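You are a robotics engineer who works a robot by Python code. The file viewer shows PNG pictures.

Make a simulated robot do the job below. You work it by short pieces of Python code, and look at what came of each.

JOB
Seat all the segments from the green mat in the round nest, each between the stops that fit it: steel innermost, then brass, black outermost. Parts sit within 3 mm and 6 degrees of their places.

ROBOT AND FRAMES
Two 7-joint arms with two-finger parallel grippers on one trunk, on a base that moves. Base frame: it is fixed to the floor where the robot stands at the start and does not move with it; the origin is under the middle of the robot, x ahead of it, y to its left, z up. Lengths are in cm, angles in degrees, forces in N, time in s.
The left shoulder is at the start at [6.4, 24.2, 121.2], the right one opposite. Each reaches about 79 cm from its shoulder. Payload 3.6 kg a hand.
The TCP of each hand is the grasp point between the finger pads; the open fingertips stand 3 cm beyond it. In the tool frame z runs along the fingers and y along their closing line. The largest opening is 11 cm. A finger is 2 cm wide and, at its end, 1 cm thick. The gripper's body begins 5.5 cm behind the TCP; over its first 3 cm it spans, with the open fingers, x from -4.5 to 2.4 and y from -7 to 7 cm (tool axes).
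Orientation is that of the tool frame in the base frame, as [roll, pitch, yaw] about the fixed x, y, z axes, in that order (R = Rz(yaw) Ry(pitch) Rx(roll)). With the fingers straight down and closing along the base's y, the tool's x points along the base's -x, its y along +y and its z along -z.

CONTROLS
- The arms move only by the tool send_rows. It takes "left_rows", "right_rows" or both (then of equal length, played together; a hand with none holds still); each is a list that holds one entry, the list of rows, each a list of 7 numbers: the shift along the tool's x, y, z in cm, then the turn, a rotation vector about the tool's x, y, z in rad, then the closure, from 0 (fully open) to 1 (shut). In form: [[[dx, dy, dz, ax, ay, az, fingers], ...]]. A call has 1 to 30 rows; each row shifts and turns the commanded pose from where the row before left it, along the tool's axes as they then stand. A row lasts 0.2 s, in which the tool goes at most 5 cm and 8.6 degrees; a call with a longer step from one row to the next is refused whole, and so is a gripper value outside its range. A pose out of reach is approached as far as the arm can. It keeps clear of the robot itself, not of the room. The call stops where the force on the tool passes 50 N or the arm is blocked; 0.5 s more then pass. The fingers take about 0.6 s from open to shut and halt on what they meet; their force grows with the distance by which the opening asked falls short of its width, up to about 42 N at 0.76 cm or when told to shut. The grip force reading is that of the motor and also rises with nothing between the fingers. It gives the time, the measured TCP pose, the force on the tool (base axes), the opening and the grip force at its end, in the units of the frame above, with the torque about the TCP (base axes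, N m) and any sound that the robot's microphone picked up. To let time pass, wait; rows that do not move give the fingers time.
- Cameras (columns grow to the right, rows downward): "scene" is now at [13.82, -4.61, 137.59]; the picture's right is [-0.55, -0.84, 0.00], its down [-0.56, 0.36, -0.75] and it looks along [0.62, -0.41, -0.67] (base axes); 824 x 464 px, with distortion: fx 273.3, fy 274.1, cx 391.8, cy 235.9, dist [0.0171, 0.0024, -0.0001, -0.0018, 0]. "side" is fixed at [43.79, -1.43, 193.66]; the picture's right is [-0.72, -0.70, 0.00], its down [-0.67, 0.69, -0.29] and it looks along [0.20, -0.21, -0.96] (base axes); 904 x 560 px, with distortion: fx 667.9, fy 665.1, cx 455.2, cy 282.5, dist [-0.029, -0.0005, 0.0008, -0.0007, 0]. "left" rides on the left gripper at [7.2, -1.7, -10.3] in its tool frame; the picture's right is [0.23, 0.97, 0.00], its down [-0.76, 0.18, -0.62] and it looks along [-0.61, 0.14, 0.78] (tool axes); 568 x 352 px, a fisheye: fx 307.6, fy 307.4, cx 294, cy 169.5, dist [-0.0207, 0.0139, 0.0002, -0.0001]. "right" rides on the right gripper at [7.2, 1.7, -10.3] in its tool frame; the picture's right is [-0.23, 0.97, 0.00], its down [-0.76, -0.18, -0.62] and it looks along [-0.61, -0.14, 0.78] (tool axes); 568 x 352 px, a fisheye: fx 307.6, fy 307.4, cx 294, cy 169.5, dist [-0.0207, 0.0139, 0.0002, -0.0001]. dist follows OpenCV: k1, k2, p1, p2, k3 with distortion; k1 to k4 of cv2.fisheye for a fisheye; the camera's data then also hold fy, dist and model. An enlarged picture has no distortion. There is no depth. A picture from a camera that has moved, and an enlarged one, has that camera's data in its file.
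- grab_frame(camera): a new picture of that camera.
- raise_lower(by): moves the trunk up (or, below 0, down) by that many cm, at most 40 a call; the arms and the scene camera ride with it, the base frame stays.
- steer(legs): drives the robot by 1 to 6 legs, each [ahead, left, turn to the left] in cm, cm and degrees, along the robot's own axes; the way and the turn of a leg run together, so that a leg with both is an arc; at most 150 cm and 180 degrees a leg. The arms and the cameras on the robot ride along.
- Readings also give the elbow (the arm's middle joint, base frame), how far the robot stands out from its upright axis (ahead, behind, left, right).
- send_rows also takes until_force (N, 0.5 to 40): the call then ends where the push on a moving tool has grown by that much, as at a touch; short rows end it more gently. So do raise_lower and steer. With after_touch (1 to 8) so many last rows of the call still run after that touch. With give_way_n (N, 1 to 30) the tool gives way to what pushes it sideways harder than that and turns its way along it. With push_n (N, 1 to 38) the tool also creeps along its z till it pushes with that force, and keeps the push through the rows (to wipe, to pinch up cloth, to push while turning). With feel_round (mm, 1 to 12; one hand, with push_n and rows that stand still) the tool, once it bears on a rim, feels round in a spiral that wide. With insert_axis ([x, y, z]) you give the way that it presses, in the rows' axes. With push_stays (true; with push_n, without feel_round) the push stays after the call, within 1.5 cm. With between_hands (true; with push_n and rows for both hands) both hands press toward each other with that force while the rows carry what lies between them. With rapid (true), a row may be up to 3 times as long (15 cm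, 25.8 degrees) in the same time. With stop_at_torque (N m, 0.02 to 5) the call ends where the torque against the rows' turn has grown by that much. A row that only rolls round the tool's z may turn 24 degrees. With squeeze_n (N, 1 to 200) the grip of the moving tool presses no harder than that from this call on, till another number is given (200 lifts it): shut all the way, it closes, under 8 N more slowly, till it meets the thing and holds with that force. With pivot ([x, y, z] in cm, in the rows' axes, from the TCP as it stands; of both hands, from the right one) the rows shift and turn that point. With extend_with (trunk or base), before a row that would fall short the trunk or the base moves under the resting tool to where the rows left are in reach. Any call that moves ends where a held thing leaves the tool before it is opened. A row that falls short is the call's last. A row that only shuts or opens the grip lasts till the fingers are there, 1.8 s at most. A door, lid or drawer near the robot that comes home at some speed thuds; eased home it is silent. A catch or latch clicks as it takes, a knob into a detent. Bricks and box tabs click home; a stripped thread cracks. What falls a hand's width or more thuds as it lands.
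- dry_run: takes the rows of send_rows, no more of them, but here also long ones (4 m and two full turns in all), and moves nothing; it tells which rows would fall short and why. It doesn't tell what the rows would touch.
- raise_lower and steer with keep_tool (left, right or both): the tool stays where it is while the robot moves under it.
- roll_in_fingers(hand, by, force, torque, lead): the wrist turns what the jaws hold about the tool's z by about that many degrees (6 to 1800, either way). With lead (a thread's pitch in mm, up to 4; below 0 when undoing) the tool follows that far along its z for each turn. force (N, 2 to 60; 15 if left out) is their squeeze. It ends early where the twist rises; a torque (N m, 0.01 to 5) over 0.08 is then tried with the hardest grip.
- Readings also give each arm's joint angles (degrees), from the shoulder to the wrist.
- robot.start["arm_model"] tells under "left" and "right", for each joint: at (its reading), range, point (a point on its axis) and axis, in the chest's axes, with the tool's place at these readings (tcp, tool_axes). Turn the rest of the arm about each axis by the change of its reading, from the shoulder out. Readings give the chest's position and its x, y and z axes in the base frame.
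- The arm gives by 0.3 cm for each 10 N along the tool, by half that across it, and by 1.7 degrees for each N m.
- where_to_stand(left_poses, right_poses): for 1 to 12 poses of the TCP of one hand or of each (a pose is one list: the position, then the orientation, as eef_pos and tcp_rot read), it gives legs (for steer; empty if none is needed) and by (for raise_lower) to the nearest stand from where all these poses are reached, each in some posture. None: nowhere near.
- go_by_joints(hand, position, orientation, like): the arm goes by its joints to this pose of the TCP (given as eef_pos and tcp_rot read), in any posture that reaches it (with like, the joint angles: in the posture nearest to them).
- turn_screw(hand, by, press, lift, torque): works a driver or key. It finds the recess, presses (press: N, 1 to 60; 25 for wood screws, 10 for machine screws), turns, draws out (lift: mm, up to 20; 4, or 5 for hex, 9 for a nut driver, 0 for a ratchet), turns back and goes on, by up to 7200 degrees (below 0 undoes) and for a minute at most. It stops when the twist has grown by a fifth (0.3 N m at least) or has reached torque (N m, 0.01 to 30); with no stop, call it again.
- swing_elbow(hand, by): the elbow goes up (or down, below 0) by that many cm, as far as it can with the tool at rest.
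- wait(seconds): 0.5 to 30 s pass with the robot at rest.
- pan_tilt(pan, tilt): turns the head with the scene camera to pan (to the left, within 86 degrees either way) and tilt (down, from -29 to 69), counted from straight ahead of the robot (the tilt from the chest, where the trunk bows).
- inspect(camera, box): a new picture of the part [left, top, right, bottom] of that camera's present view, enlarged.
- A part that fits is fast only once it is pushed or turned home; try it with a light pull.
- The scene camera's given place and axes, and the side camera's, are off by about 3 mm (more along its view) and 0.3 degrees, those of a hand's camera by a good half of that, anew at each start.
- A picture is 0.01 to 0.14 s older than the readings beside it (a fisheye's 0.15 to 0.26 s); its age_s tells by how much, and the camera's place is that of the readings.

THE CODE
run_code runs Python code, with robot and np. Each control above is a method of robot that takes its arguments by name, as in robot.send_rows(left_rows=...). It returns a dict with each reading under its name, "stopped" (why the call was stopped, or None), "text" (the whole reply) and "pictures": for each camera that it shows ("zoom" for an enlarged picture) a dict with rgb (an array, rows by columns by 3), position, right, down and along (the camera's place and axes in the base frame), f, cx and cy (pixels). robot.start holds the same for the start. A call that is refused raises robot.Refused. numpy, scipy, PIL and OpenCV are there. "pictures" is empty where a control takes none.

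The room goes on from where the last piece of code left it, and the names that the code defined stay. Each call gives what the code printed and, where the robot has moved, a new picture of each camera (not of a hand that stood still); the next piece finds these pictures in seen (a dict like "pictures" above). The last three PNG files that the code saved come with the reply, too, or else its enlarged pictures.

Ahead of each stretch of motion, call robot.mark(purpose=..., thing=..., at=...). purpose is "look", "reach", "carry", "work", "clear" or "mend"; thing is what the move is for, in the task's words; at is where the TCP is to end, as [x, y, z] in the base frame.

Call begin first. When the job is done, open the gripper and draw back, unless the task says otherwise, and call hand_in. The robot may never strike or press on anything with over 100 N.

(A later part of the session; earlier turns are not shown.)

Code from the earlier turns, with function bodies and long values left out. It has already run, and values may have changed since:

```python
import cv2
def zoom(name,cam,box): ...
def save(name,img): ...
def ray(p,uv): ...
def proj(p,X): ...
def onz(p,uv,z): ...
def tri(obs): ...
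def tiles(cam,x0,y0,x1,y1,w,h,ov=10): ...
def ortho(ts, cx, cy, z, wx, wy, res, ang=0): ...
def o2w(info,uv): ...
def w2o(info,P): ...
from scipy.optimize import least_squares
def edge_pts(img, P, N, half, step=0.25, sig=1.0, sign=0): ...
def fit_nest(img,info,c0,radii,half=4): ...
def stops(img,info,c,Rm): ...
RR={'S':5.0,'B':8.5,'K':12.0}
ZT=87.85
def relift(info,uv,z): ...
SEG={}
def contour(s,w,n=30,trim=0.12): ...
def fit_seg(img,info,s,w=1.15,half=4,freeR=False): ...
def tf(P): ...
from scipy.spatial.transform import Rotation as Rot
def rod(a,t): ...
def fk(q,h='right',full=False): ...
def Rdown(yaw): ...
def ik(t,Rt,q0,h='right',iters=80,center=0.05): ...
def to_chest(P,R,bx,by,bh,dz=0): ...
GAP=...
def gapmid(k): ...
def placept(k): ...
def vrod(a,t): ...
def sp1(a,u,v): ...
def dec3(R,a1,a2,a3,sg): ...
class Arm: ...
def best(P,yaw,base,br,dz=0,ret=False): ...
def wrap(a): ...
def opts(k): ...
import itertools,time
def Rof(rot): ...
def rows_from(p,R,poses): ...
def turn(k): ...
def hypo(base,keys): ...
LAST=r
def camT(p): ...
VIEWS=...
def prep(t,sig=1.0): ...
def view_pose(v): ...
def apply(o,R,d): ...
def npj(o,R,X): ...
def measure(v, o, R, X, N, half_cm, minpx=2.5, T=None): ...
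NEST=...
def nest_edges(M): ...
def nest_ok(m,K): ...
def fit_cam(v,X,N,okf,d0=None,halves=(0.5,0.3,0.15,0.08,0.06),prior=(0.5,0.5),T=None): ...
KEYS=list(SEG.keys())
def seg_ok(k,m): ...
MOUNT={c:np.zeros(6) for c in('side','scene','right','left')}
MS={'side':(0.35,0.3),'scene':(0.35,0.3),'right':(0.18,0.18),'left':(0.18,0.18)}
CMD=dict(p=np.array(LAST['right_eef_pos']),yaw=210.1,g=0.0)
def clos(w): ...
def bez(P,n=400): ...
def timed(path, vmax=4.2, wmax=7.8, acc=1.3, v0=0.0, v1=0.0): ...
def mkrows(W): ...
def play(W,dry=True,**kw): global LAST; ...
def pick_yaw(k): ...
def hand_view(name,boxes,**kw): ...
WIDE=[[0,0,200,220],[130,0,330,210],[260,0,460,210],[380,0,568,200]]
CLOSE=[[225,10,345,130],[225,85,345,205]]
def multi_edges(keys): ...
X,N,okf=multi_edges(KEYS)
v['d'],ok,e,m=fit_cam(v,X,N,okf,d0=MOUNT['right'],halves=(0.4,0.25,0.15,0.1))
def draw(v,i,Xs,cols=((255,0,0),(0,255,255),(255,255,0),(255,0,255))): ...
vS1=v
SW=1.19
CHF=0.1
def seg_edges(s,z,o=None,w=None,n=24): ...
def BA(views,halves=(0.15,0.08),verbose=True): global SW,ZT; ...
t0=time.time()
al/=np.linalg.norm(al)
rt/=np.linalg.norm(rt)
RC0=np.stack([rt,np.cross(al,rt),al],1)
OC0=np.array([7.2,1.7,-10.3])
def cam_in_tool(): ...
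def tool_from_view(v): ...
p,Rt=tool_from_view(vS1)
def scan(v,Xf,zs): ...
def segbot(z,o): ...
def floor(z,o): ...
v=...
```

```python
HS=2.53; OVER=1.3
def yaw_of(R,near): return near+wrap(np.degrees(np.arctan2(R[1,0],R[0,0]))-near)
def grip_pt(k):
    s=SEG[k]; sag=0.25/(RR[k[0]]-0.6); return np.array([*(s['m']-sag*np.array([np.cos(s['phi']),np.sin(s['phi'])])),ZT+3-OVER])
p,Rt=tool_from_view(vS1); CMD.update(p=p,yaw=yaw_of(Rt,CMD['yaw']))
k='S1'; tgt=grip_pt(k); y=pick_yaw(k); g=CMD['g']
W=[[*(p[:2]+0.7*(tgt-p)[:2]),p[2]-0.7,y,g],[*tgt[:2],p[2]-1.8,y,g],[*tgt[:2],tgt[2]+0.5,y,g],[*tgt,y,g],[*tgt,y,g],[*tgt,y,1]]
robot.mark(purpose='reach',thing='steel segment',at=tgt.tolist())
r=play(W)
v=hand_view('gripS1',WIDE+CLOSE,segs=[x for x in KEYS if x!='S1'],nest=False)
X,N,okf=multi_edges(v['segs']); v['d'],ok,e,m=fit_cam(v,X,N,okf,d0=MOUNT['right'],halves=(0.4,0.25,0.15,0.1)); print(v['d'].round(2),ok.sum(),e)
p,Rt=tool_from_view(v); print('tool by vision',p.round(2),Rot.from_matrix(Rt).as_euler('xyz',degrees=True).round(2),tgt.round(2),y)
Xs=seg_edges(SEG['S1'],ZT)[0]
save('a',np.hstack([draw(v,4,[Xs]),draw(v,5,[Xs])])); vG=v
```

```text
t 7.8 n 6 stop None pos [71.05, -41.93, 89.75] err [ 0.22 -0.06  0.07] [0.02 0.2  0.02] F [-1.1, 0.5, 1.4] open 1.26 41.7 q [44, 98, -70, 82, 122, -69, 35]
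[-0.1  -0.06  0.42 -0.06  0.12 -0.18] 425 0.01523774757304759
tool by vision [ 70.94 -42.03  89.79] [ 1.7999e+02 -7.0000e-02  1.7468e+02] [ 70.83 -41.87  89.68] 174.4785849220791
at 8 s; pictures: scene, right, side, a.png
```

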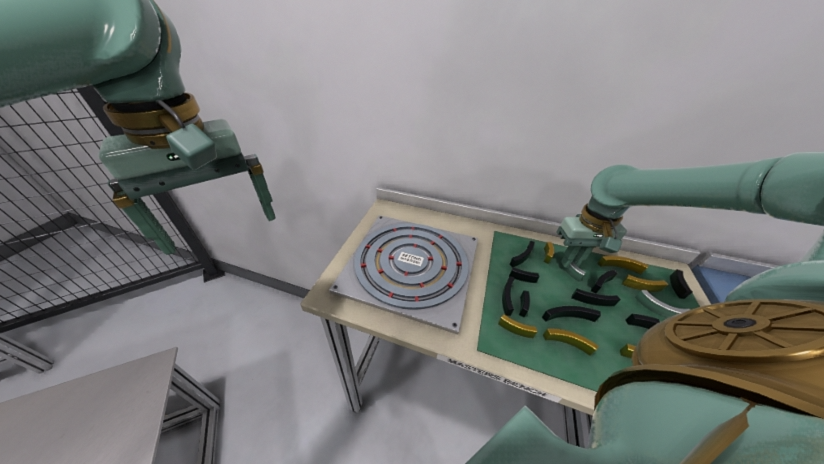

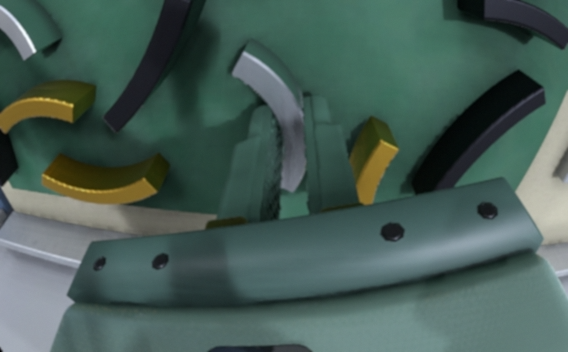

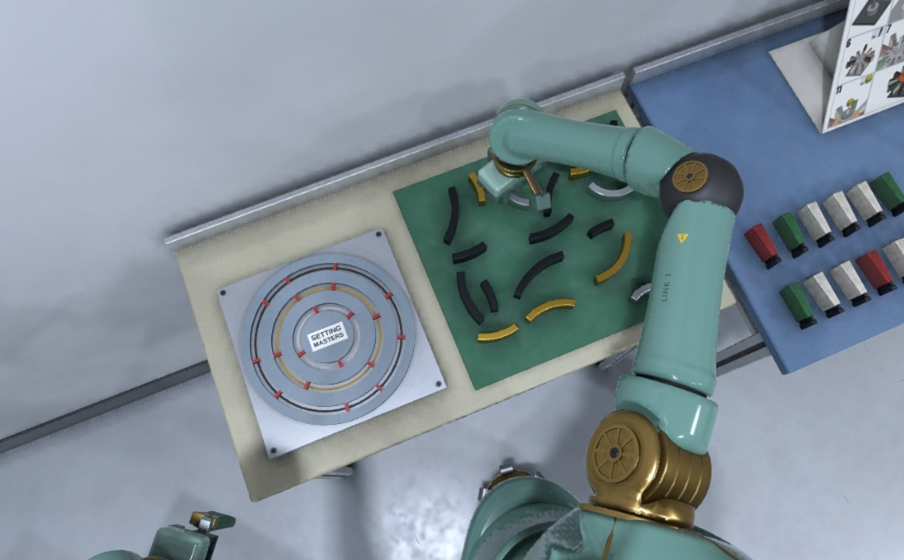

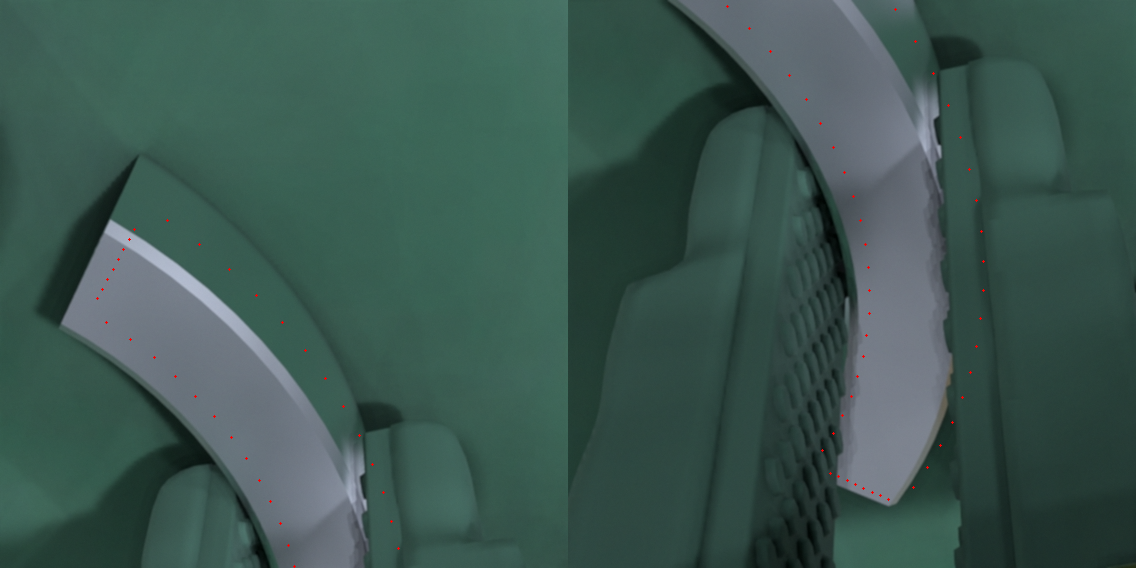

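```python
CMD.update(p=np.array([71.0,-42.08,89.655]),yaw=174.49)
def span_half(k): return (np.radians(GAP[k][1]-GAP[k][0])-0.745/RR[k[0]])/2
def side_of(k):  # +1 if the segment bulges toward tool +y
    return np.sign(Rdown(pick_yaw(k))[:2,1]@[np.cos(SEG[k]['phi']),np.sin(SEG[k]['phi'])])
def hit_box(o,X,lo,hi):
    d=X-o; 
    with np.errstate(divide='ignore',invalid='ignore'):
        t1=(lo-o)/d; t2=(hi-o)/d
    tn=np.minimum(t1,t2).max(1); tx=np.maximum(t1,t2).min(1); return (tn<tx)&(tn<1.0)&(tx>0)
def hand_hides(Xt,op,pad=0.12):
    oc,_=cam_in_tool(); h=np.zeros(len(Xt),bool)
    for sg in(1,-1):
        for (t,z1,xw) in((1.15,3.05,1.05),(1.6,1.0,1.1)):
            y=sorted([sg*(op/2-pad),sg*(op/2+t+pad)]); h|=hit_box(oc,Xt,np.array([-xw-pad,y[0],-6]),np.array([xw+pad,y[1],z1+pad]))
    h|=hit_box(oc,Xt,np.array([-4.5,-7,-8.5]),np.array([2.6,7,-5.3]))
    return h
# segment's own frame: origin top middle, +x outward, +z up
def seg_local(k,o=None,half=None,n=40):
    s=dict(R=RR[k[0]],m=np.zeros(2),phi=0.,half=half or span_half(k)); X,N=seg_edges(s,0.,o,n=n); return X,N
def held_pose(k,x):
    sg=side_of(k); B=np.array([[0,sg,0],[sg,0,0],[0,0,-1.]]).T  # columns: seg x,y,z in tool
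    return np.array(x[:3]),Rot.from_rotvec(np.radians(x[3:6])).as_matrix()@B
def fit_held(v,k,x0=None,op=1.26,halves=(0.35,0.2,0.1,0.05,0.04),zs=0.15):
    oc,Rc=cam_in_tool(); sg=side_of(k)
    xp=np.array([0,sg*0.25/(RR[k[0]]-0.6),3-OVER,0,0,0.]) if x0 is None else np.array(x0,float); x=xp.copy()
    for h in halves:
        p,R=held_pose(k,x); Xl,Nl=seg_local(k,R.T@(oc-p)); Xt=Xl@R.T+p; Nt=Nl@R.T
        m=measure(v,oc,Rc,Xt,Nt,h,T=np.cross(Nt,R[:,2])); ok=seg_ok(k,m)&~hand_hides(Xt,op)
        w=np.where(np.arange(len(Xl))>=80,1.5,1.0)[ok]; s0=max(0.012,h/4)
        def f(x):
            p,R=held_pose(k,x); q,dep=npj(oc,Rc,Xl[ok]@R.T+p)
            return np.r_[((q-m['x'][ok])*m['n'][ok]).sum(1)*dep*w/s0,(x-xp)/[0.5,0.3,zs,0.4,0.4,1.5]]
        sol=least_squares(f,x,loss='soft_l1'); x=sol.x
    return x,dict(X=Xt,ok=ok,err=np.median(np.abs(sol.fun[:-6]))*s0,nend=(ok[80:88].sum(),ok[88:].sum()),n=ok.sum())
def draw_t(v,i,Xs,cols=((255,0,0),(0,255,255),(255,255,0),(255,0,255))):
    tl=v['tiles'][i]; o,R=cam_in_tool(); img=tl['rgb'].copy()
    for X,c in zip(Xs,cols):
        x,dep=npj(o,R,X); u=x*tl['f']+[tl['cx'],tl['cy']]
        for q in u[(dep>1)&(np.abs(u).max(1)<3000)]: cv2.circle(img,(int(round(q[0])),int(round(q[1]))),1,c,-1)
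    return img
xh,inf_h=fit_held(vG,'S1'); print(side_of('S1'),xh.round(3),inf_h['err'],inf_h['n'],inf_h['nend'])
p,Rt=tool_from_view(vG); print('top of the held segment in world',(p+Rt@xh[:3]).round(3),ZT)
save('a',np.hstack([draw_t(vG,i,[inf_h['X'][inf_h['ok']],inf_h['X'][~inf_h['ok']]]) for i in(4,5)]))
```

```text
1.0 [ 0.091 -0.046  1.932 -0.287 -1.269 -2.051] 0.002723071076518451 43 (np.int64(2), np.int64(8))
top of the held segment in world [ 70.843 -42.07   87.856] 87.98093846385515
at 8 s; pictures: a.png
```

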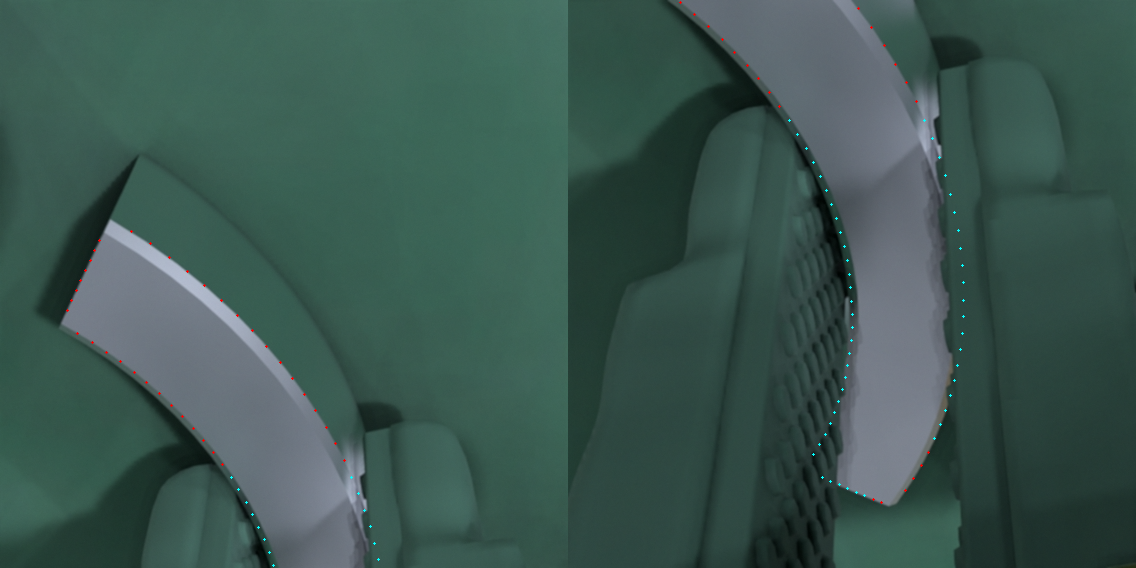

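```python
def fit_held(v,k,x0=None,op=1.26,halves=(0.35,0.2,0.1,0.05,0.04),sig=(0.5,0.3,0.1,0.15,0.15,2.0,0.001,0.001),start=None):
    oc,Rc=cam_in_tool(); sg=side_of(k); R_=RR[k[0]]
    xp=np.r_[np.array([0,sg*0.25/(R_-0.6),3-OVER,0,0,0.]) if x0 is None else np.array(x0,float)[:6],0,0]; x=xp.copy()
    if start is not None: x[:len(start)]=start
    def loc(x,ol): return seg_edges(dict(R=R_,m=np.zeros(2),phi=0.,half=span_half(k)+x[6]/2/R_),0.,ol,w=1.2+x[7],n=40)
    for h in halves:
        p,R=held_pose(k,x); ol=R.T@(oc-p); Xl,Nl=loc(x,ol); Xt=Xl@R.T+p; Nt=Nl@R.T
        m=measure(v,oc,Rc,Xt,Nt,h,T=np.cross(Nt,R[:,2])); ok=seg_ok(k,m)&~hand_hides(Xt,op,pad=0.03)
        w=np.where(np.arange(len(Xl))>=80,1.5,1.0)[ok]; s0=max(0.012,h/4)
        def f(x):
            p,R=held_pose(k,x); q,dep=npj(oc,Rc,loc(x,ol)[0][ok]@R.T+p)
            return np.r_[((q-m['x'][ok])*m['n'][ok]).sum(1)*dep*w/s0,(x-xp)/sig]
        def rho(z):
            r=np.stack([2*(np.sqrt(1+z)-1),(1+z)**-0.5,-0.5*(1+z)**-1.5]); r[0,-8:]=z[-8:]; r[1,-8:]=1; r[2,-8:]=0; return r
        sol=least_squares(f,x,loss=rho,x_scale=np.minimum(sig,0.1)); x=sol.x
    return x,dict(X=Xt,ok=ok,err=np.median(np.abs(sol.fun[:-8]))*s0,nend=(int(ok[80:88].sum()),int(ok[88:].sum())),n=int(ok.sum()),res=sol.fun[:-8]*s0/w)
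p,Rt=tool_from_view(vG)
for sg in [(0.5,0.3,0.01,0.02,0.02,3,0.2,0.1),(0.5,0.3,0.2,0.02,0.02,3,0.001,0.001),(0.5,0.3,0.2,0.02,0.02,3,0.001,0.1)]:
    xh,ih=fit_held(vG,'S1',x0=[0,0,p[2]-ZT,0,0,0],sig=sg); print(xh.round(3),round(ih['err'],4),ih['n'],ih['nend']); print((ih['res']*100).round(1))
```

```text
[ 0.128 -0.004  1.806 -0.    -0.    -1.796  0.022 -0.061] 0.0017 48 (3, 8)
[ 0.  -0.1  0.1  0.1 -0.4  0.8  0.7  0.5  0.7  0.3  0.2  0.   0.1  0.
 -0.4 -0.2 -0.5 -0.3 -0.4 -0.7 -0.6  1.9  1.6  0.2 -0.1 -0.  -0.2 -0.3
 -0.3 -0.4 -0.2 -0.2 -0.1 -0.2  0.1 -0.  -0.  -0.1  0.   0.1 -0.  -0.
  0.  -0.  -0.1 -0.   0.   0.1]
[ 0.106 -0.041  1.842 -0.     0.    -1.765 -0.     0.   ] 0.0012 35 (3, 8)
[ 0.  -0.1 -0.1 -0.1 -0.7  0.6  0.5  0.4  0.4  0.2  0.1 -0.1  0.   0.
 -0.3 -0.2 -0.3 -0.1 -0.2 -0.4 -0.2 -0.3 -0.3 -0.2 -0.   0.1  0.1 -0.
 -0.   0.   0.1  0.   0.1 -0.1  0. ]
[ 0.146 -0.002  1.773  0.     0.    -1.798  0.    -0.064] 0.0019 48 (3, 8)
[ 0.3  0.1  0.2  0.2 -0.6  0.6  0.5  0.4  0.5  0.2  0.  -0.   0.  -0.
 -0.4 -0.2 -0.5 -0.2 -0.3 -0.4 -0.4  2.   1.8  0.3  0.   0.2 -0.2 -0.2
 -0.3 -0.4 -0.1 -0.5 -0.2 -0.3 -0.2 -0.1 -0.2 -0.  -0.   0.   0.1 -0.
  0.1 -0.  -0.1 -0.  -0.1  0. ]
at 8 s; pictures: none, as the robot has not moved
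```

```python
STI={'S4':(0,1),'S2':(1,2),'S3':(2,3),'S1':(3,0),'B6':(4,5),'B4':(5,6),'B3':(6,7),'B5':(7,8),'B1':(8,9),'B2':(9,4),'K3':(10,11),'K2':(11,12),'K5':(12,13),'K4':(13,14),'K6':(14,15),'K9':(15,16),'K1':(16,17),'K7':(17,18),'K8':(18,10)}
def upd_gaps():
    for k,(i,j) in STI.items(): a=NEST['a'][i]; GAP[k]=(a,a+(NEST['a'][j]-a)%360)
upd_gaps()
def fit_held(v,k,x0=None,op=1.26,halves=(0.35,0.2,0.1,0.05,0.04),sig=(0.5,0.3,0.1,0.15,0.15,3.0),start=None):
    oc,Rc=cam_in_tool(); sg=side_of(k); R_=RR[k[0]]; sig=np.array(sig)
    xp=np.array([0,sg*0.25/(R_-0.6),3-OVER,0,0,0.]) if x0 is None else np.array(x0,float)[:6]; x=xp.copy() if start is None else np.array(start,float)
    s=dict(R=R_,m=np.zeros(2),phi=0.,half=span_half(k))
    for h in halves:
        p,R=held_pose(k,x); ol=R.T@(oc-p); Xl,Nl=seg_edges(s,0.,ol,w=1.2,n=40)
        if h<0.08:   # add the chamfer's upper edges
            Xu,Nu=seg_edges(s,CHF,None,w=1.2-2*CHF,n=40); Xl=np.r_[Xl,Xu[:80]]; Nl=np.r_[Nl,Nu[:80]]
        Xt=Xl@R.T+p; Nt=Nl@R.T
        m=measure(v,oc,Rc,Xt,Nt,h,T=np.cross(Nt,R[:,2])); ok=seg_ok(k,m)&~hand_hides(Xt,op,pad=0.03)
        if h<0.08:
            q,dep=npj(oc,Rc,Xt); dist=lambda a,b:np.abs(((q[a]-m['x'][b])*m['n'][b]).sum(1)); lo=np.arange(80); up=lo+96
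            ok[lo]&=dist(lo,lo)<=dist(up,lo); ok[up]&=dist(up,up)<dist(lo,up)
        i=np.arange(len(Xl)); w=np.where((i>=80)&(i<96),1.5,1.0)[ok]; s0=max(0.012,h/4)
        def f(x):
            p,R=held_pose(k,x); q,dep=npj(oc,Rc,Xl[ok]@R.T+p)
            return np.r_[((q-m['x'][ok])*m['n'][ok]).sum(1)*dep*w/s0,(x-xp)/sig]
        def rho(z):
            r=np.stack([np.log1p(z),1/(1+z),-1/(1+z)**2]) if h<0.15 else np.stack([2*(np.sqrt(1+z)-1),(1+z)**-0.5,-0.5*(1+z)**-1.5])
            r[0,-6:]=z[-6:]; r[1,-6:]=1; r[2,-6:]=0; return r
        sol=least_squares(f,x,loss=rho,x_scale=np.minimum(sig,0.1)); x=sol.x
    return x,dict(X=Xt,ok=ok,err=np.median(np.abs(sol.fun[:-6]))*s0,nend=(int(ok[80:88].sum()),int(ok[88:96].sum())),n=int(ok.sum()),res=sol.fun[:-6]*s0/w)
p,Rt=tool_from_view(vG)
for sg in [(0.5,0.3,0.01,0.02,0.02,3),(0.5,0.3,0.2,0.02,0.02,3),(0.5,0.3,0.2,1,1,3)]:
    xh,ih=fit_held(vG,'S1',x0=[0,0,p[2]-ZT,0,0,0],sig=sg); print(xh.round(3),round(ih['err'],4),ih['n'],ih['nend'])
xh,ih=fit_held(vG,'S1',x0=[0,0,p[2]-ZT,0,0,0],sig=(0.5,0.3,0.05,0.1,0.1,3)); print(xh.round(3))
def place_pose(k,xh,zbot,near):
    ph,Rh=held_pose(k,xh); a=gapmid(k); out=Rh[:,0]
    # tool yaw so that the segment's outward direction is a
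    o0=Rdown(0)@out; yaw=near+wrap(a-np.degrees(np.arctan2(o0[1],o0[0]))-near)
    top=np.array([*(NEST['c']+RR[k[0]]*np.array([np.cos(np.radians(a)),np.sin(np.radians(a))])),zbot+HS])
    return top-Rdown(yaw)@ph,yaw
def arc_path(p0,y0,g0,p1,y1,g1,z0,z1,zpk,n=400,gwin=(0.2,0.7)):
    # straight up to z0, flowing arc peaking at about zpk, straight down from z1
    a=np.array([*p0[:2],max(z0,p0[2])]); b=np.array([*p1[:2],max(z1,p1[2])]); zc=(zpk-0.125*(a[2]+b[2]))/0.75
    mid=bez([a,[*a[:2],zc],[*b[:2],zc],b],n); t=np.linspace(0,1,n); sm=t*t*(3-2*t)
    tg=np.clip((t-gwin[0])/(gwin[1]-gwin[0]),0,1)
    return np.r_[np.linspace([*p0,y0,g0],[*a,y0,g0],30)[:-1],np.c_[mid,y0+(y1-y0)*sm,g0+(g1-g0)*tg],np.linspace([*b,y1,g1],[*p1,y1,g1],30)[1:]]
k='S1'; tgt,y=place_pose(k,xh,NEST['z']+0.7,CMD['yaw']+turn(k)); print(tgt,y)
path=arc_path(CMD['p'],CMD['yaw'],1,tgt,y,1,92.0,93.5,97.5)
W=timed(path,acc=1.0); W=np.r_[W,W[-1:]]
robot.mark(purpose='carry',thing='steel segment',at=[*tgt[:2],tgt[2]-1.5])
r=play(W)
```

```text
[ 0.11  -0.042  1.81  -0.     0.002 -1.6  ] 0.0015 77 (3, 8)
[ 0.101 -0.044  1.848 -0.     0.    -1.756] 0.0022 77 (3, 8)
[ 0.109 -0.04   1.819 -0.393  0.208 -1.679] 0.0026 78 (3, 8)
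[ 0.102 -0.044  1.844 -0.01   0.022 -1.745]
[79.32194383 -0.84528297 92.28325326] 117.45521210749013
t 11.5 n 17 stop None pos [79.41, -0.77, 92.31] err [0.09 0.08 0.03] [-0.05  0.09 -0.26] F [0.1, -0.2, -2.3] open 1.25 41.6 q [69, 42, -60, 71, 105, -114, 153]
at 11 s; pictures: scene, right, side
```

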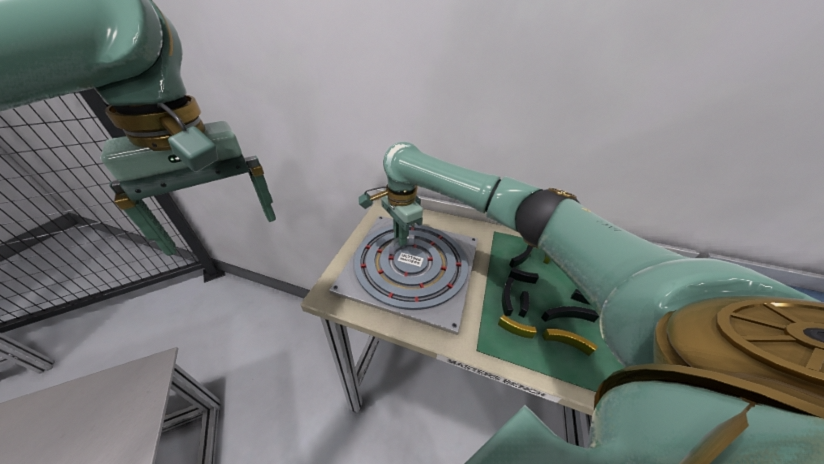

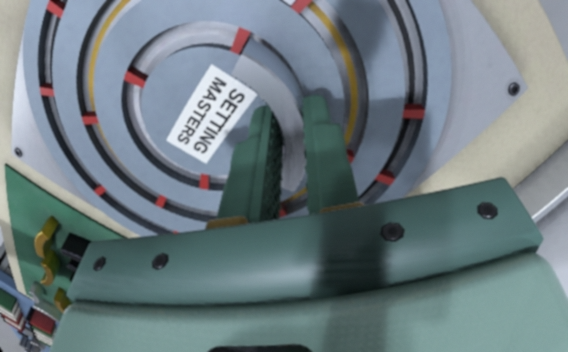

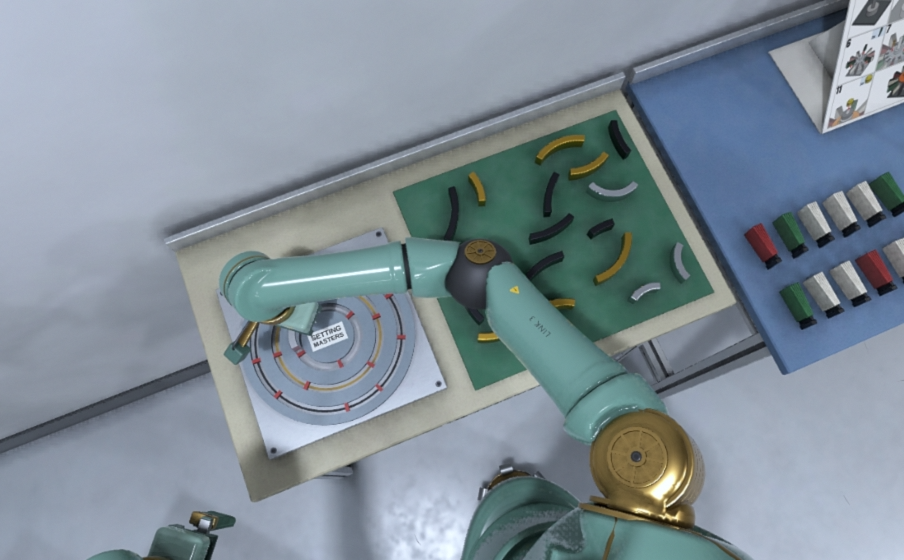

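```python
PLACED={}
def seg_hides(o,X,p,R,k,pad=0.12):
    # ray test against an arc prism given by top-middle p and axes R (z up)
    Rr=RR[k[0]]; ol=R.T@(o-p); Xl=(X-p)@R; h=np.zeros(len(X),bool); hf=span_half(k)+pad/Rr
    for z in np.linspace(0.02,-HS,14):
        t=(z-ol[2])/(Xl[:,2]-ol[2]); Q=ol[:2]+t[:,None]*(Xl[:,:2]-ol[:2])+[Rr,0]
        h|=(t>0)&(t<1.001)&(np.abs(np.hypot(*Q.T)-Rr)<0.6+pad)&(np.abs(np.arctan2(Q[:,1],Q[:,0]))<hf)
    return h
def slot_frame(k):
    a=np.radians(gapmid(k)); return np.array([*(NEST['c']+RR[k[0]]*np.array([np.cos(a),np.sin(a)])),NEST['z']-0.8+HS]),rod([0,0,1],a)
def nest_mask(v,held=None,op=1.26):
    placed=list(PLACED)
    def f(X):
        o,R=apply(*view_pose(v),v['d']); vis=np.ones(len(X),bool)
        if v['cam']=='right':
            p,Rt=tool_from_view(v); vis&=~hand_hides((X-p)@Rt,op,pad=0.2)
            if held:
                ph,Rh=held_pose(*held); vis&=~seg_hides(o,X,p+Rt@ph,Rt@Rh,held[0],0.2)
        for j in placed: vis&=~seg_hides(o,X,*slot_frame(j),j,0.2)
        return vis
    return f
def locate_nest(v,held=None,op=1.26):
    X,N,K=nest_edges(NEST); v['nestmask']=nest_mask(v,held,op)
    for hs in((0.45,0.3),(0.18,0.1),(0.06,0.05)):
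        vis=v['nestmask'](X); v['d'],ok,e,m=fit_cam(v,X,N,lambda m:nest_ok(m,K)&vis,d0=v['d'],halves=hs)
    return X,ok,e
def misfit(k,xh,p,Rt):
    ph,Rh=held_pose(k,xh); P=p+Rt@ph; R=Rt@Rh; Pb=P-HS*R[:,2]; S,Rs=slot_frame(k)
    d=Rs.T@(Pb-S); ang=np.degrees(np.arctan2((Rs.T@R[:,0])[1],(Rs.T@R[:,0])[0])); tilt=np.degrees((Rs.T@R[:,2])[:2])
    hf=span_half(k); Rr=RR[k[0]]; out=[]
    for t in(-hf,0,hf):
        q=Pb+R@np.array([Rr*np.cos(t)-Rr,Rr*np.sin(t),0]); q=Rs.T@(q-S)+[Rr,0,0]; out.append((np.hypot(q[0],q[1])-Rr,(np.arctan2(q[1],q[0])-t)*Rr))
    return dict(d=d[:2],ang=ang,tilt=tilt,zb=Pb[2],pts=np.array(out),worst=np.abs(out).max())
NESTB=[[20,0,230,230],[130,0,330,200],[260,0,460,200],[120,100,260,240]]
v=hand_view('overS1',NESTB+CLOSE)
X,ok,e=locate_nest(v,('S1',xh)); p,Rt=tool_from_view(v)
print('nest fit',ok.sum(),round(e,4),v['d'].round(2)); print('tool',p.round(3),Rot.from_matrix(Rt).as_euler('xyz',degrees=True).round(2),'cmd',CMD['p'].round(3),round(CMD['yaw'],2))
xh2,ih=fit_held(v,'S1',x0=xh,halves=(0.15,0.08,0.05,0.04),sig=(0.2,0.2,0.05,0.5,0.5,1)); print(xh.round(3),xh2.round(3),ih['err'],ih['n'],ih['nend'])
print(misfit('S1',xh2,p,Rt))
save('a',np.hstack([draw(v,i,[X[ok],(ih['X'][ih['ok']])@Rt.T+p]) for i in(4,5)])); save('b',np.hstack([draw(v,i,[X[ok]]) for i in(1,2)])); vO=v
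```

```text
nest fit 768 0.0045 [-0.08  0.03  0.5  -0.07  0.07 -0.07]
tool [79.402 -0.807 92.337] [-179.88    0.18  117.35] cmd [79.322 -0.845 92.283] 117.46
[ 0.102 -0.044  1.844 -0.01   0.022 -1.745] [ 0.105 -0.046  1.847 -0.112  0.142 -2.235] 0.0028512228327976217 82 (3, 8)
{'d': array([ 0.08197602, -0.00968207]), 'ang': np.float64(0.3826873100168879), 'tilt': array([0.01462023, 0.03210343]), 'zb': np.float64(87.96036801823465), 'pts': array([[ 0.08906949,  0.05887421],
       [ 0.08198525, -0.00952588],
       [ 0.02882525, -0.05446106]]), 'worst': np.float64(0.08906949075906745)}
at 11 s; pictures: a.png, b.png
```

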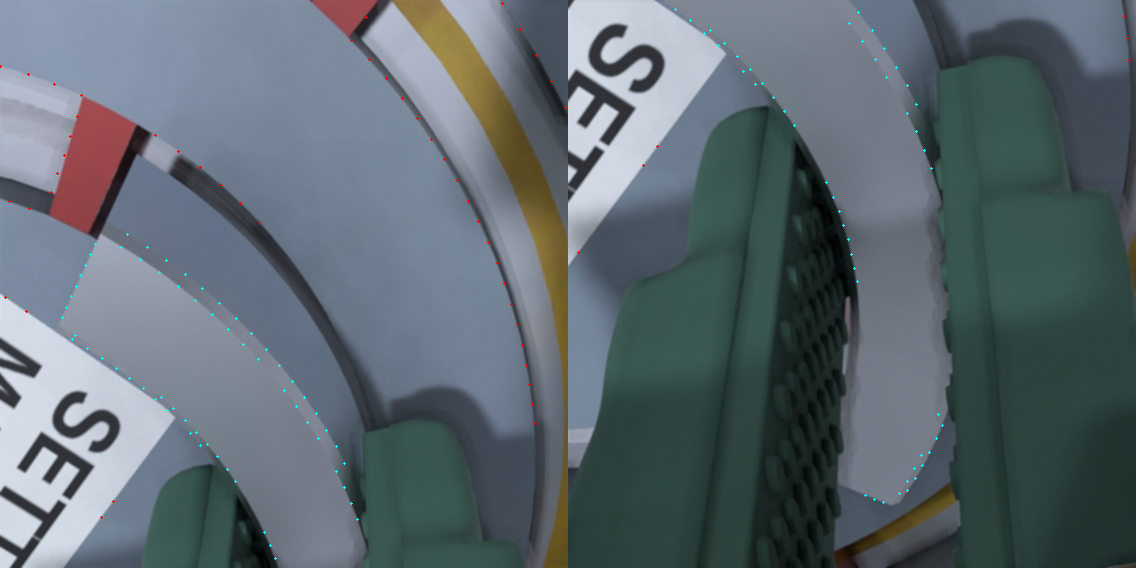

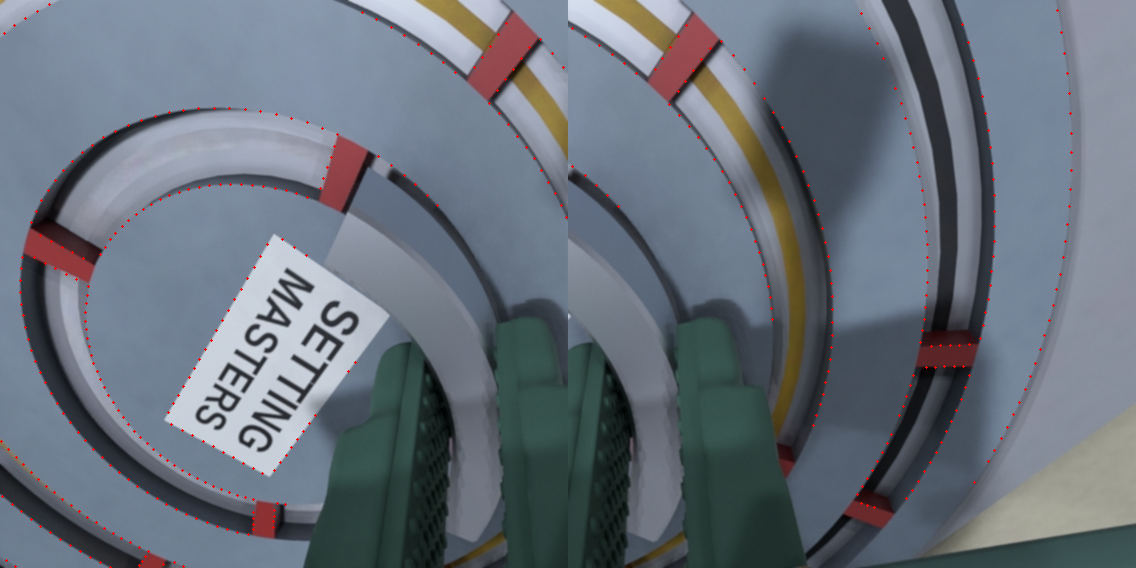

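```python
def corr(k,xh,p,Rt):
    # shift and turn of the tool that puts the held segment's foot on its slot
    mf=misfit(k,xh,p,Rt); S,Rs=slot_frame(k); ph,Rh=held_pose(k,xh); Pb=p+Rt@ph-HS*(Rt@Rh)[:,2]
    dy=-mf['ang']; Pb2=p+rod([0,0,1],np.radians(dy))@(Pb-p)
    return (S-Pb2)[:2],dy,mf['zb']-(NEST['z']-0.8),mf
def insert(k,xh,p,Rt,press=0.1,gain=1.0):
    dxy,dy,drop,mf=corr(k,xh,p,Rt); q=CMD['p'][:2]+gain*dxy; y=CMD['yaw']+gain*dy; z=CMD['p'][2]
    rim=drop-0.8; zs=[max(rim-0.45,0.05),max(rim-0.15,0.1),rim+0.15,rim+0.5,drop-0.05,drop+press,drop+press,drop+press]
    print('correct',dxy.round(3),round(dy,2),'drop',round(drop,2))
    robot.mark(purpose='carry',thing=NAME[k[0]],at=[*q,z-drop])
    return play([[*q,z-d,y,1] for d in zs],until_force=8)
NAME={'S':'steel segment','B':'brass segment','K':'black segment'}
r=insert('S1',xh2,p,Rt); print(r['text'][:600])
v=hand_view('inS1',NESTB+CLOSE); X,ok,e=locate_nest(v,('S1',xh2)); p,Rt=tool_from_view(v)
print('nest fit',ok.sum(),round(e,4),v['d'].round(2)); print('tool',p.round(3),Rot.from_matrix(Rt).as_euler('xyz',degrees=True).round(2),'cmd',CMD['p'].round(3),round(CMD['yaw'],2))
xh3,ih=fit_held(v,'S1',x0=xh2,halves=(0.15,0.08,0.05,0.04),sig=(0.2,0.2,0.05,0.5,0.5,1)); print(xh3.round(3),ih['err'],ih['n'],ih['nend'])
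print(misfit('S1',xh3,p,Rt)); save('a',np.hstack([v['tiles'][i]['rgb'] for i in(4,5)])); vI=v
```

```text
correct [-0.077 -0.032] -0.38 drop 1.55
t 13.2 n 8 stop None pos [79.45, -0.66, 90.89] err [0.2  0.22 0.26] [-0.    0.22  0.13] F [-2.5, -0.7, 1.8] open 1.26 42.1 q [68, 42, -60, 70, 103, -111, 151]
time: 13.2
left_eef_pos: [56.8, 25.32, 116.27]
left_tcp_rot: [179.9, -0.1, -150.2]
left_contact_force: [0.6, -0.1, -0.3]
left_mean force: [-0.16, 0.28, -0.09]
left_torque: [-0.03, 0.01, -0.01]
left_opening: 11.03
left_finger_force: 0.0
left_joint angles: [113.8, 5.7, -88.2, 72.0, 146.9, -121.8, 109.6]
left_elbow: [32.61, 40.31, 130.51]
right_eef_pos: [79.45, -0.66, 90.89]
right_tcp_rot: [-179.8, -0.1, 117.2]
right_contact_force: [-2.5, -0.7, 1.8]
right_mean force: [-0.83, -0.53, 1.96]
right_torque: [0.04, 0.05, -0.01]
right_opening: 1.26
right_finger_force: 42.1
right_joint angles: [67.8, 41.7
nest fit 705 0.0042 [-0.02  0.14  0.59 -0.04  0.18 -0.03]
tool [79.388 -0.782 90.814] [-1.7995e+02  4.0000e-02  1.1742e+02] cmd [79.245 -0.877 90.632] 117.07
[ 0.108 -0.044  1.842 -0.145  0.192 -2.263] 0.0029084013259300713 90 (3, 8)
{'d': array([0.09127857, 0.03345403]), 'ang': np.float64(0.4789290938387212), 'tilt': array([-0.09634778, -0.14847418]), 'zb': np.float64(86.44146239477082), 'pts': array([[ 0.07207145,  0.09832668],
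       [ 0.09138848,  0.03285377],
       [ 0.05949402, -0.02773294]]), 'worst': np.float64(0.09832667756667135)}
at 13 s; pictures: scene, right, side, a.png
```

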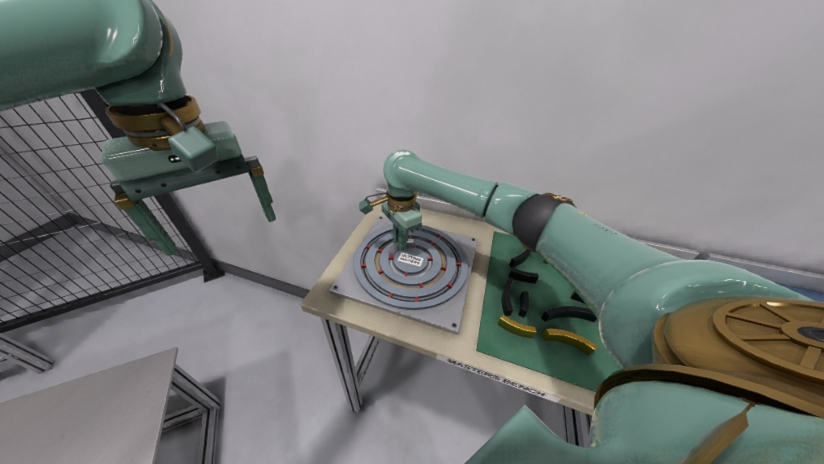

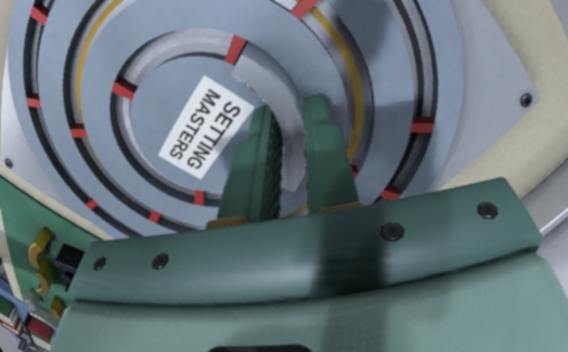

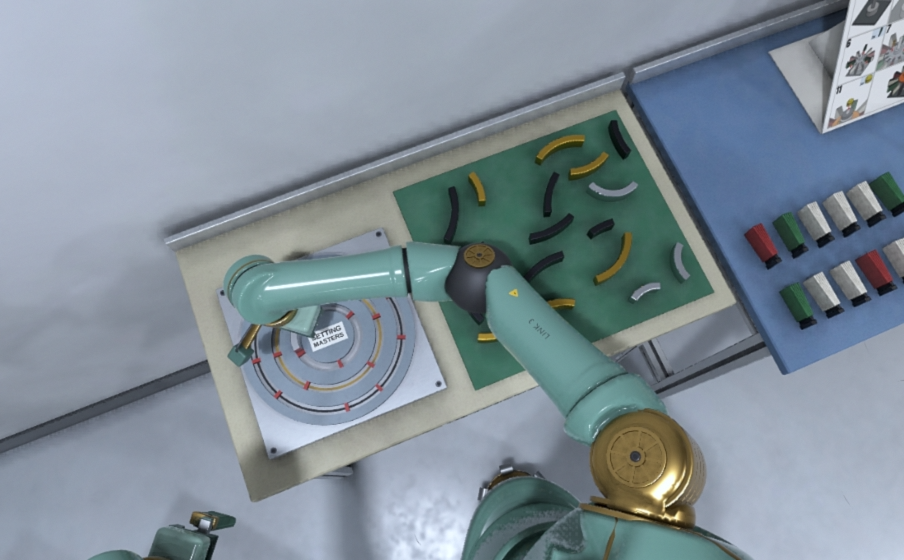

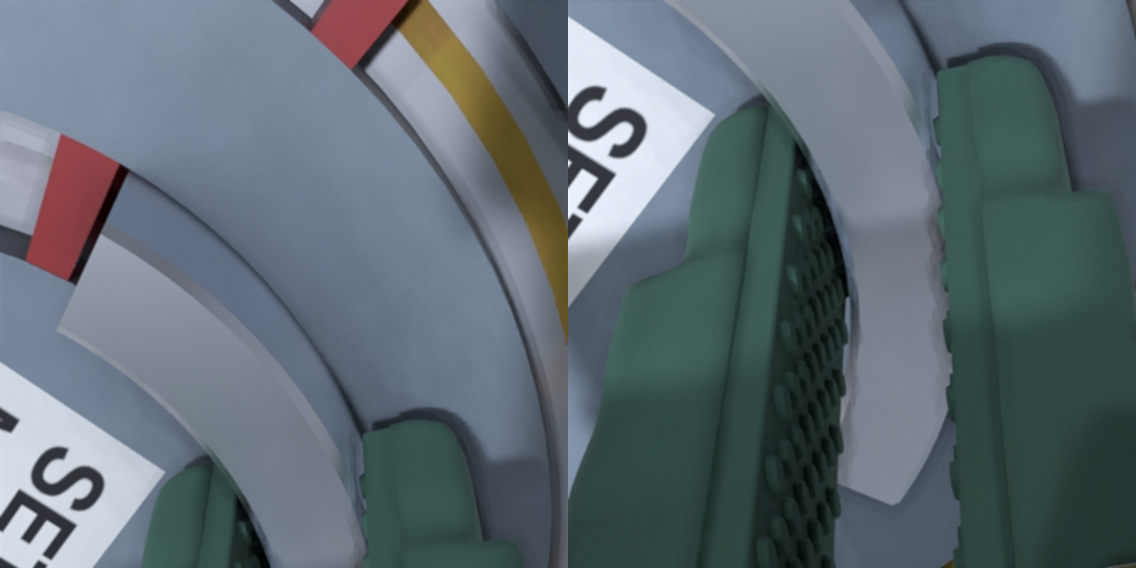

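```python
import inspect as _i
vO['segs']=[]; vI['segs']=[]
VIEWS+= [vG,vO]
BA(VIEWS,halves=(0.08,)); upd_gaps()
for v in (vS1,vG,vO):
    p,Rt=tool_from_view(v); print(v['name'],'vis-cmd',(p-v['cmd'][0]).round(2),'vis-read',(p-v['read'][0]).round(2),np.degrees(Rot.from_matrix(Rt@Rdown(v['cmd'][1]).T).as_rotvec()).round(2))
xh4,ih=fit_held(vO,'S1',x0=xh2,halves=(0.15,0.08,0.05,0.04),sig=(0.2,0.2,0.05,0.5,0.5,1)); print(xh4.round(3))
for k in ['S4','S2','S3']: print(k,SEG[k]['m'].round(2),round(pick_yaw(k),1),round(turn(k),1))
```

```text
nest [74.908 -3.208] 87.227 +- [0.067 0.066 0.157] r [ 4.289  5.685  7.788  9.176 11.28  12.669 14.171] +- 0.014 sw 0.574 [-23.572   3.      1.502   0.027] ZT 87.997 SW 1.171
[ 77.78 160.79 271.28 340.64  64.28 113.95 191.8  248.19 311.32 354.3
  16.04  63.6   95.85 151.96 180.37 224.05 260.13 311.46 351.37]
side [-0.02 -0.34  0.14  0.04 -0.19 -0.13]
scene [ 0.03 -0.26  0.17 -0.14 -0.31  0.01]
right [-0.03  0.08  0.42 -0.02  0.06 -0.14]
left [-0.11  0.01 -0.06  0.14  0.05 -0.  ]
side0 [ 0.  0. -0.  0. -0. -0.] {'N': 1444} 20
scene0 [-0.05 -0.03  0.03  0.01 -0.01  0.  ] {'N': 1423} 20
right0 [-0.04  0.06 -0.08 -0.08 -0.02  0.05] {} 12
side1 [-0. -0.  0.  0.  0.  0.] {'N': 1482} 1
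scene1 [ 0.05  0.01 -0.03 -0.02 -0.01 -0.  ] {'N': 1424} 17
right1 [ 0.12  0.11  0.06  0.12  0.04 -0.08] {'N': 1427} 18
left1 [-0.02  0.   -0.    0.03  0.01 -0.  ] {'N': 1131} 1
hovS1 [-0.05 -0.04 -0.03 -0.   -0.05  0.02] {} 9
gripS1 [-0.03 -0.07  0.02 -0.    0.02 -0.06] {} 7
overS1 [-0.01 -0.04  0.06 -0.05  0.02  0.05] {'N': 772} 1
hovS1 vis-cmd [-0.16  0.24  0.08] vis-read [-0.06 -0.03 -0.01] [ 0.06  0.12 -0.02]
gripS1 vis-cmd [ 0.14 -0.13  0.16] vis-read [-0.08 -0.07  0.09] [-0.01  0.15  0.15]
overS1 vis-cmd [0.12 0.08 0.11] vis-read [0.03 0.01 0.08] [-0.18  0.05 -0.12]
[ 0.077 -0.06   1.865 -0.318  0.205 -2.232]
S4 [ 42.18 -52.81] 140.8 68.5
S2 [ 57.93 -54.78] 226.3 79.7
S3 [ 43.18 -45.18] 251.2 -35.2
at 13 s; pictures: none, as the robot has not moved
```

```python
def release(k,up=2.6):
    p=CMD['p'].copy(); y=CMD['yaw']; g=clos(2.3)
    robot.mark(purpose='clear',thing=NAME[k[0]],at=[*p[:2],p[2]+up])
    r=play([[*p,y,g],[*p[:2],p[2]+0.5,y,g],[*p[:2],p[2]+1.6,y,g],[*p[:2],p[2]+up,y,g]]); PLACED[k]=True
OFF=np.array([0.0,0.0,0.0])
def reach(k,op=3.0,zpk=96.0):
    tgt=grip_pt(k)-OFF; y=pick_yaw(k)
    W=timed(arc_path(CMD['p'],CMD['yaw'],CMD['g'],tgt,y,clos(op),93.3,92.4,zpk),acc=1.1)
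    W=np.r_[W,W[-1:],[[*tgt,y,1]]]
    robot.mark(purpose='reach',thing=NAME[k[0]],at=tgt.tolist())
    return play(W)
def after_grip(k):
    left=[x for x in KEYS if x!=k and x not in PLACED]
    v=hand_view('grip'+k,WIDE+CLOSE,segs=left,nest=False); z=LAST['right_eef_pos'][2]-ZT; zs=0.1
    if left:
        X,N,okf=multi_edges(left); v['d'],ok,e,m=fit_cam(v,X,N,okf,d0=MOUNT['right'],halves=(0.3,0.2,0.12,0.08),prior=(0.1,0.1))
        p,Rt=tool_from_view(v); print(' vis-cmd',(p-CMD['p']).round(2),np.degrees(Rot.from_matrix(Rt@Rdown(CMD['yaw']).T).as_rotvec()).round(2),'n',ok.sum(),round(e,3))
        if ok.sum()>120: z=p[2]-ZT; zs=0.05
    xh,ih=fit_held(v,k,x0=[0,-0.1+side_of(k)*0.25/(RR[k[0]]-0.6),z,0,0,0],sig=(0.4,0.15,zs,0.15,0.15,3),op=LAST['right_opening'])
    print(' held',k,'side',side_of(k),xh.round(3),'z prior',round(z,2),round(ih['err'],4),ih['n'],ih['nend'])
    save('held',np.hstack([draw_t(v,i,[ih['X'][ih['ok']],ih['X'][~ih['ok']]]) for i in(4,5)]))
    return v,xh
def multi_edges(keys):
    o=np.array(LAST['right_eef_pos'])+Rof(LAST['right_tcp_rot'])@OC0
    E=[seg_edges(SEG[k],ZT,o) for k in keys]; X=np.concatenate([e[0] for e in E]); N=np.concatenate([e[1] for e in E]); n=len(E[0][0])
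    def okf(m): return np.concatenate([seg_ok(k,{a:b[i*n:(i+1)*n] for a,b in m.items()}) for i,k in enumerate(keys)])
    return X,N,okf
release('S1'); r=reach('S4'); vg,xh=after_grip('S4')
```

```text
t 14.7 n 4 stop None pos [79.36, -0.86, 93.3] err [0.11 0.02 0.07] [-0.    0.22  0.13] F [0.4, 0.3, 0.1] open 2.26 0.0 q [70, 43, -60, 72, 107, -115, 154]
t 19.7 n 22 stop None pos [42.21, -52.56, 89.82] err [0.07 0.29 0.12] [ 0.06  0.08 -0.27] F [-0.3, -0.8, -0.4] open 1.25 42.4 q [64, 138, -118, 109, 116, -42, 36]
 vis-cmd [0.01 0.28 0.21] [-0.03 -0.12 -0.17] n 187 0.017
 held S4 side 1.0 [-0.133 -0.027  1.884  0.068  0.083  0.275] z prior 1.91 0.0018 71 (5, 7)
at 20 s; pictures: scene, right, side, held.png
```

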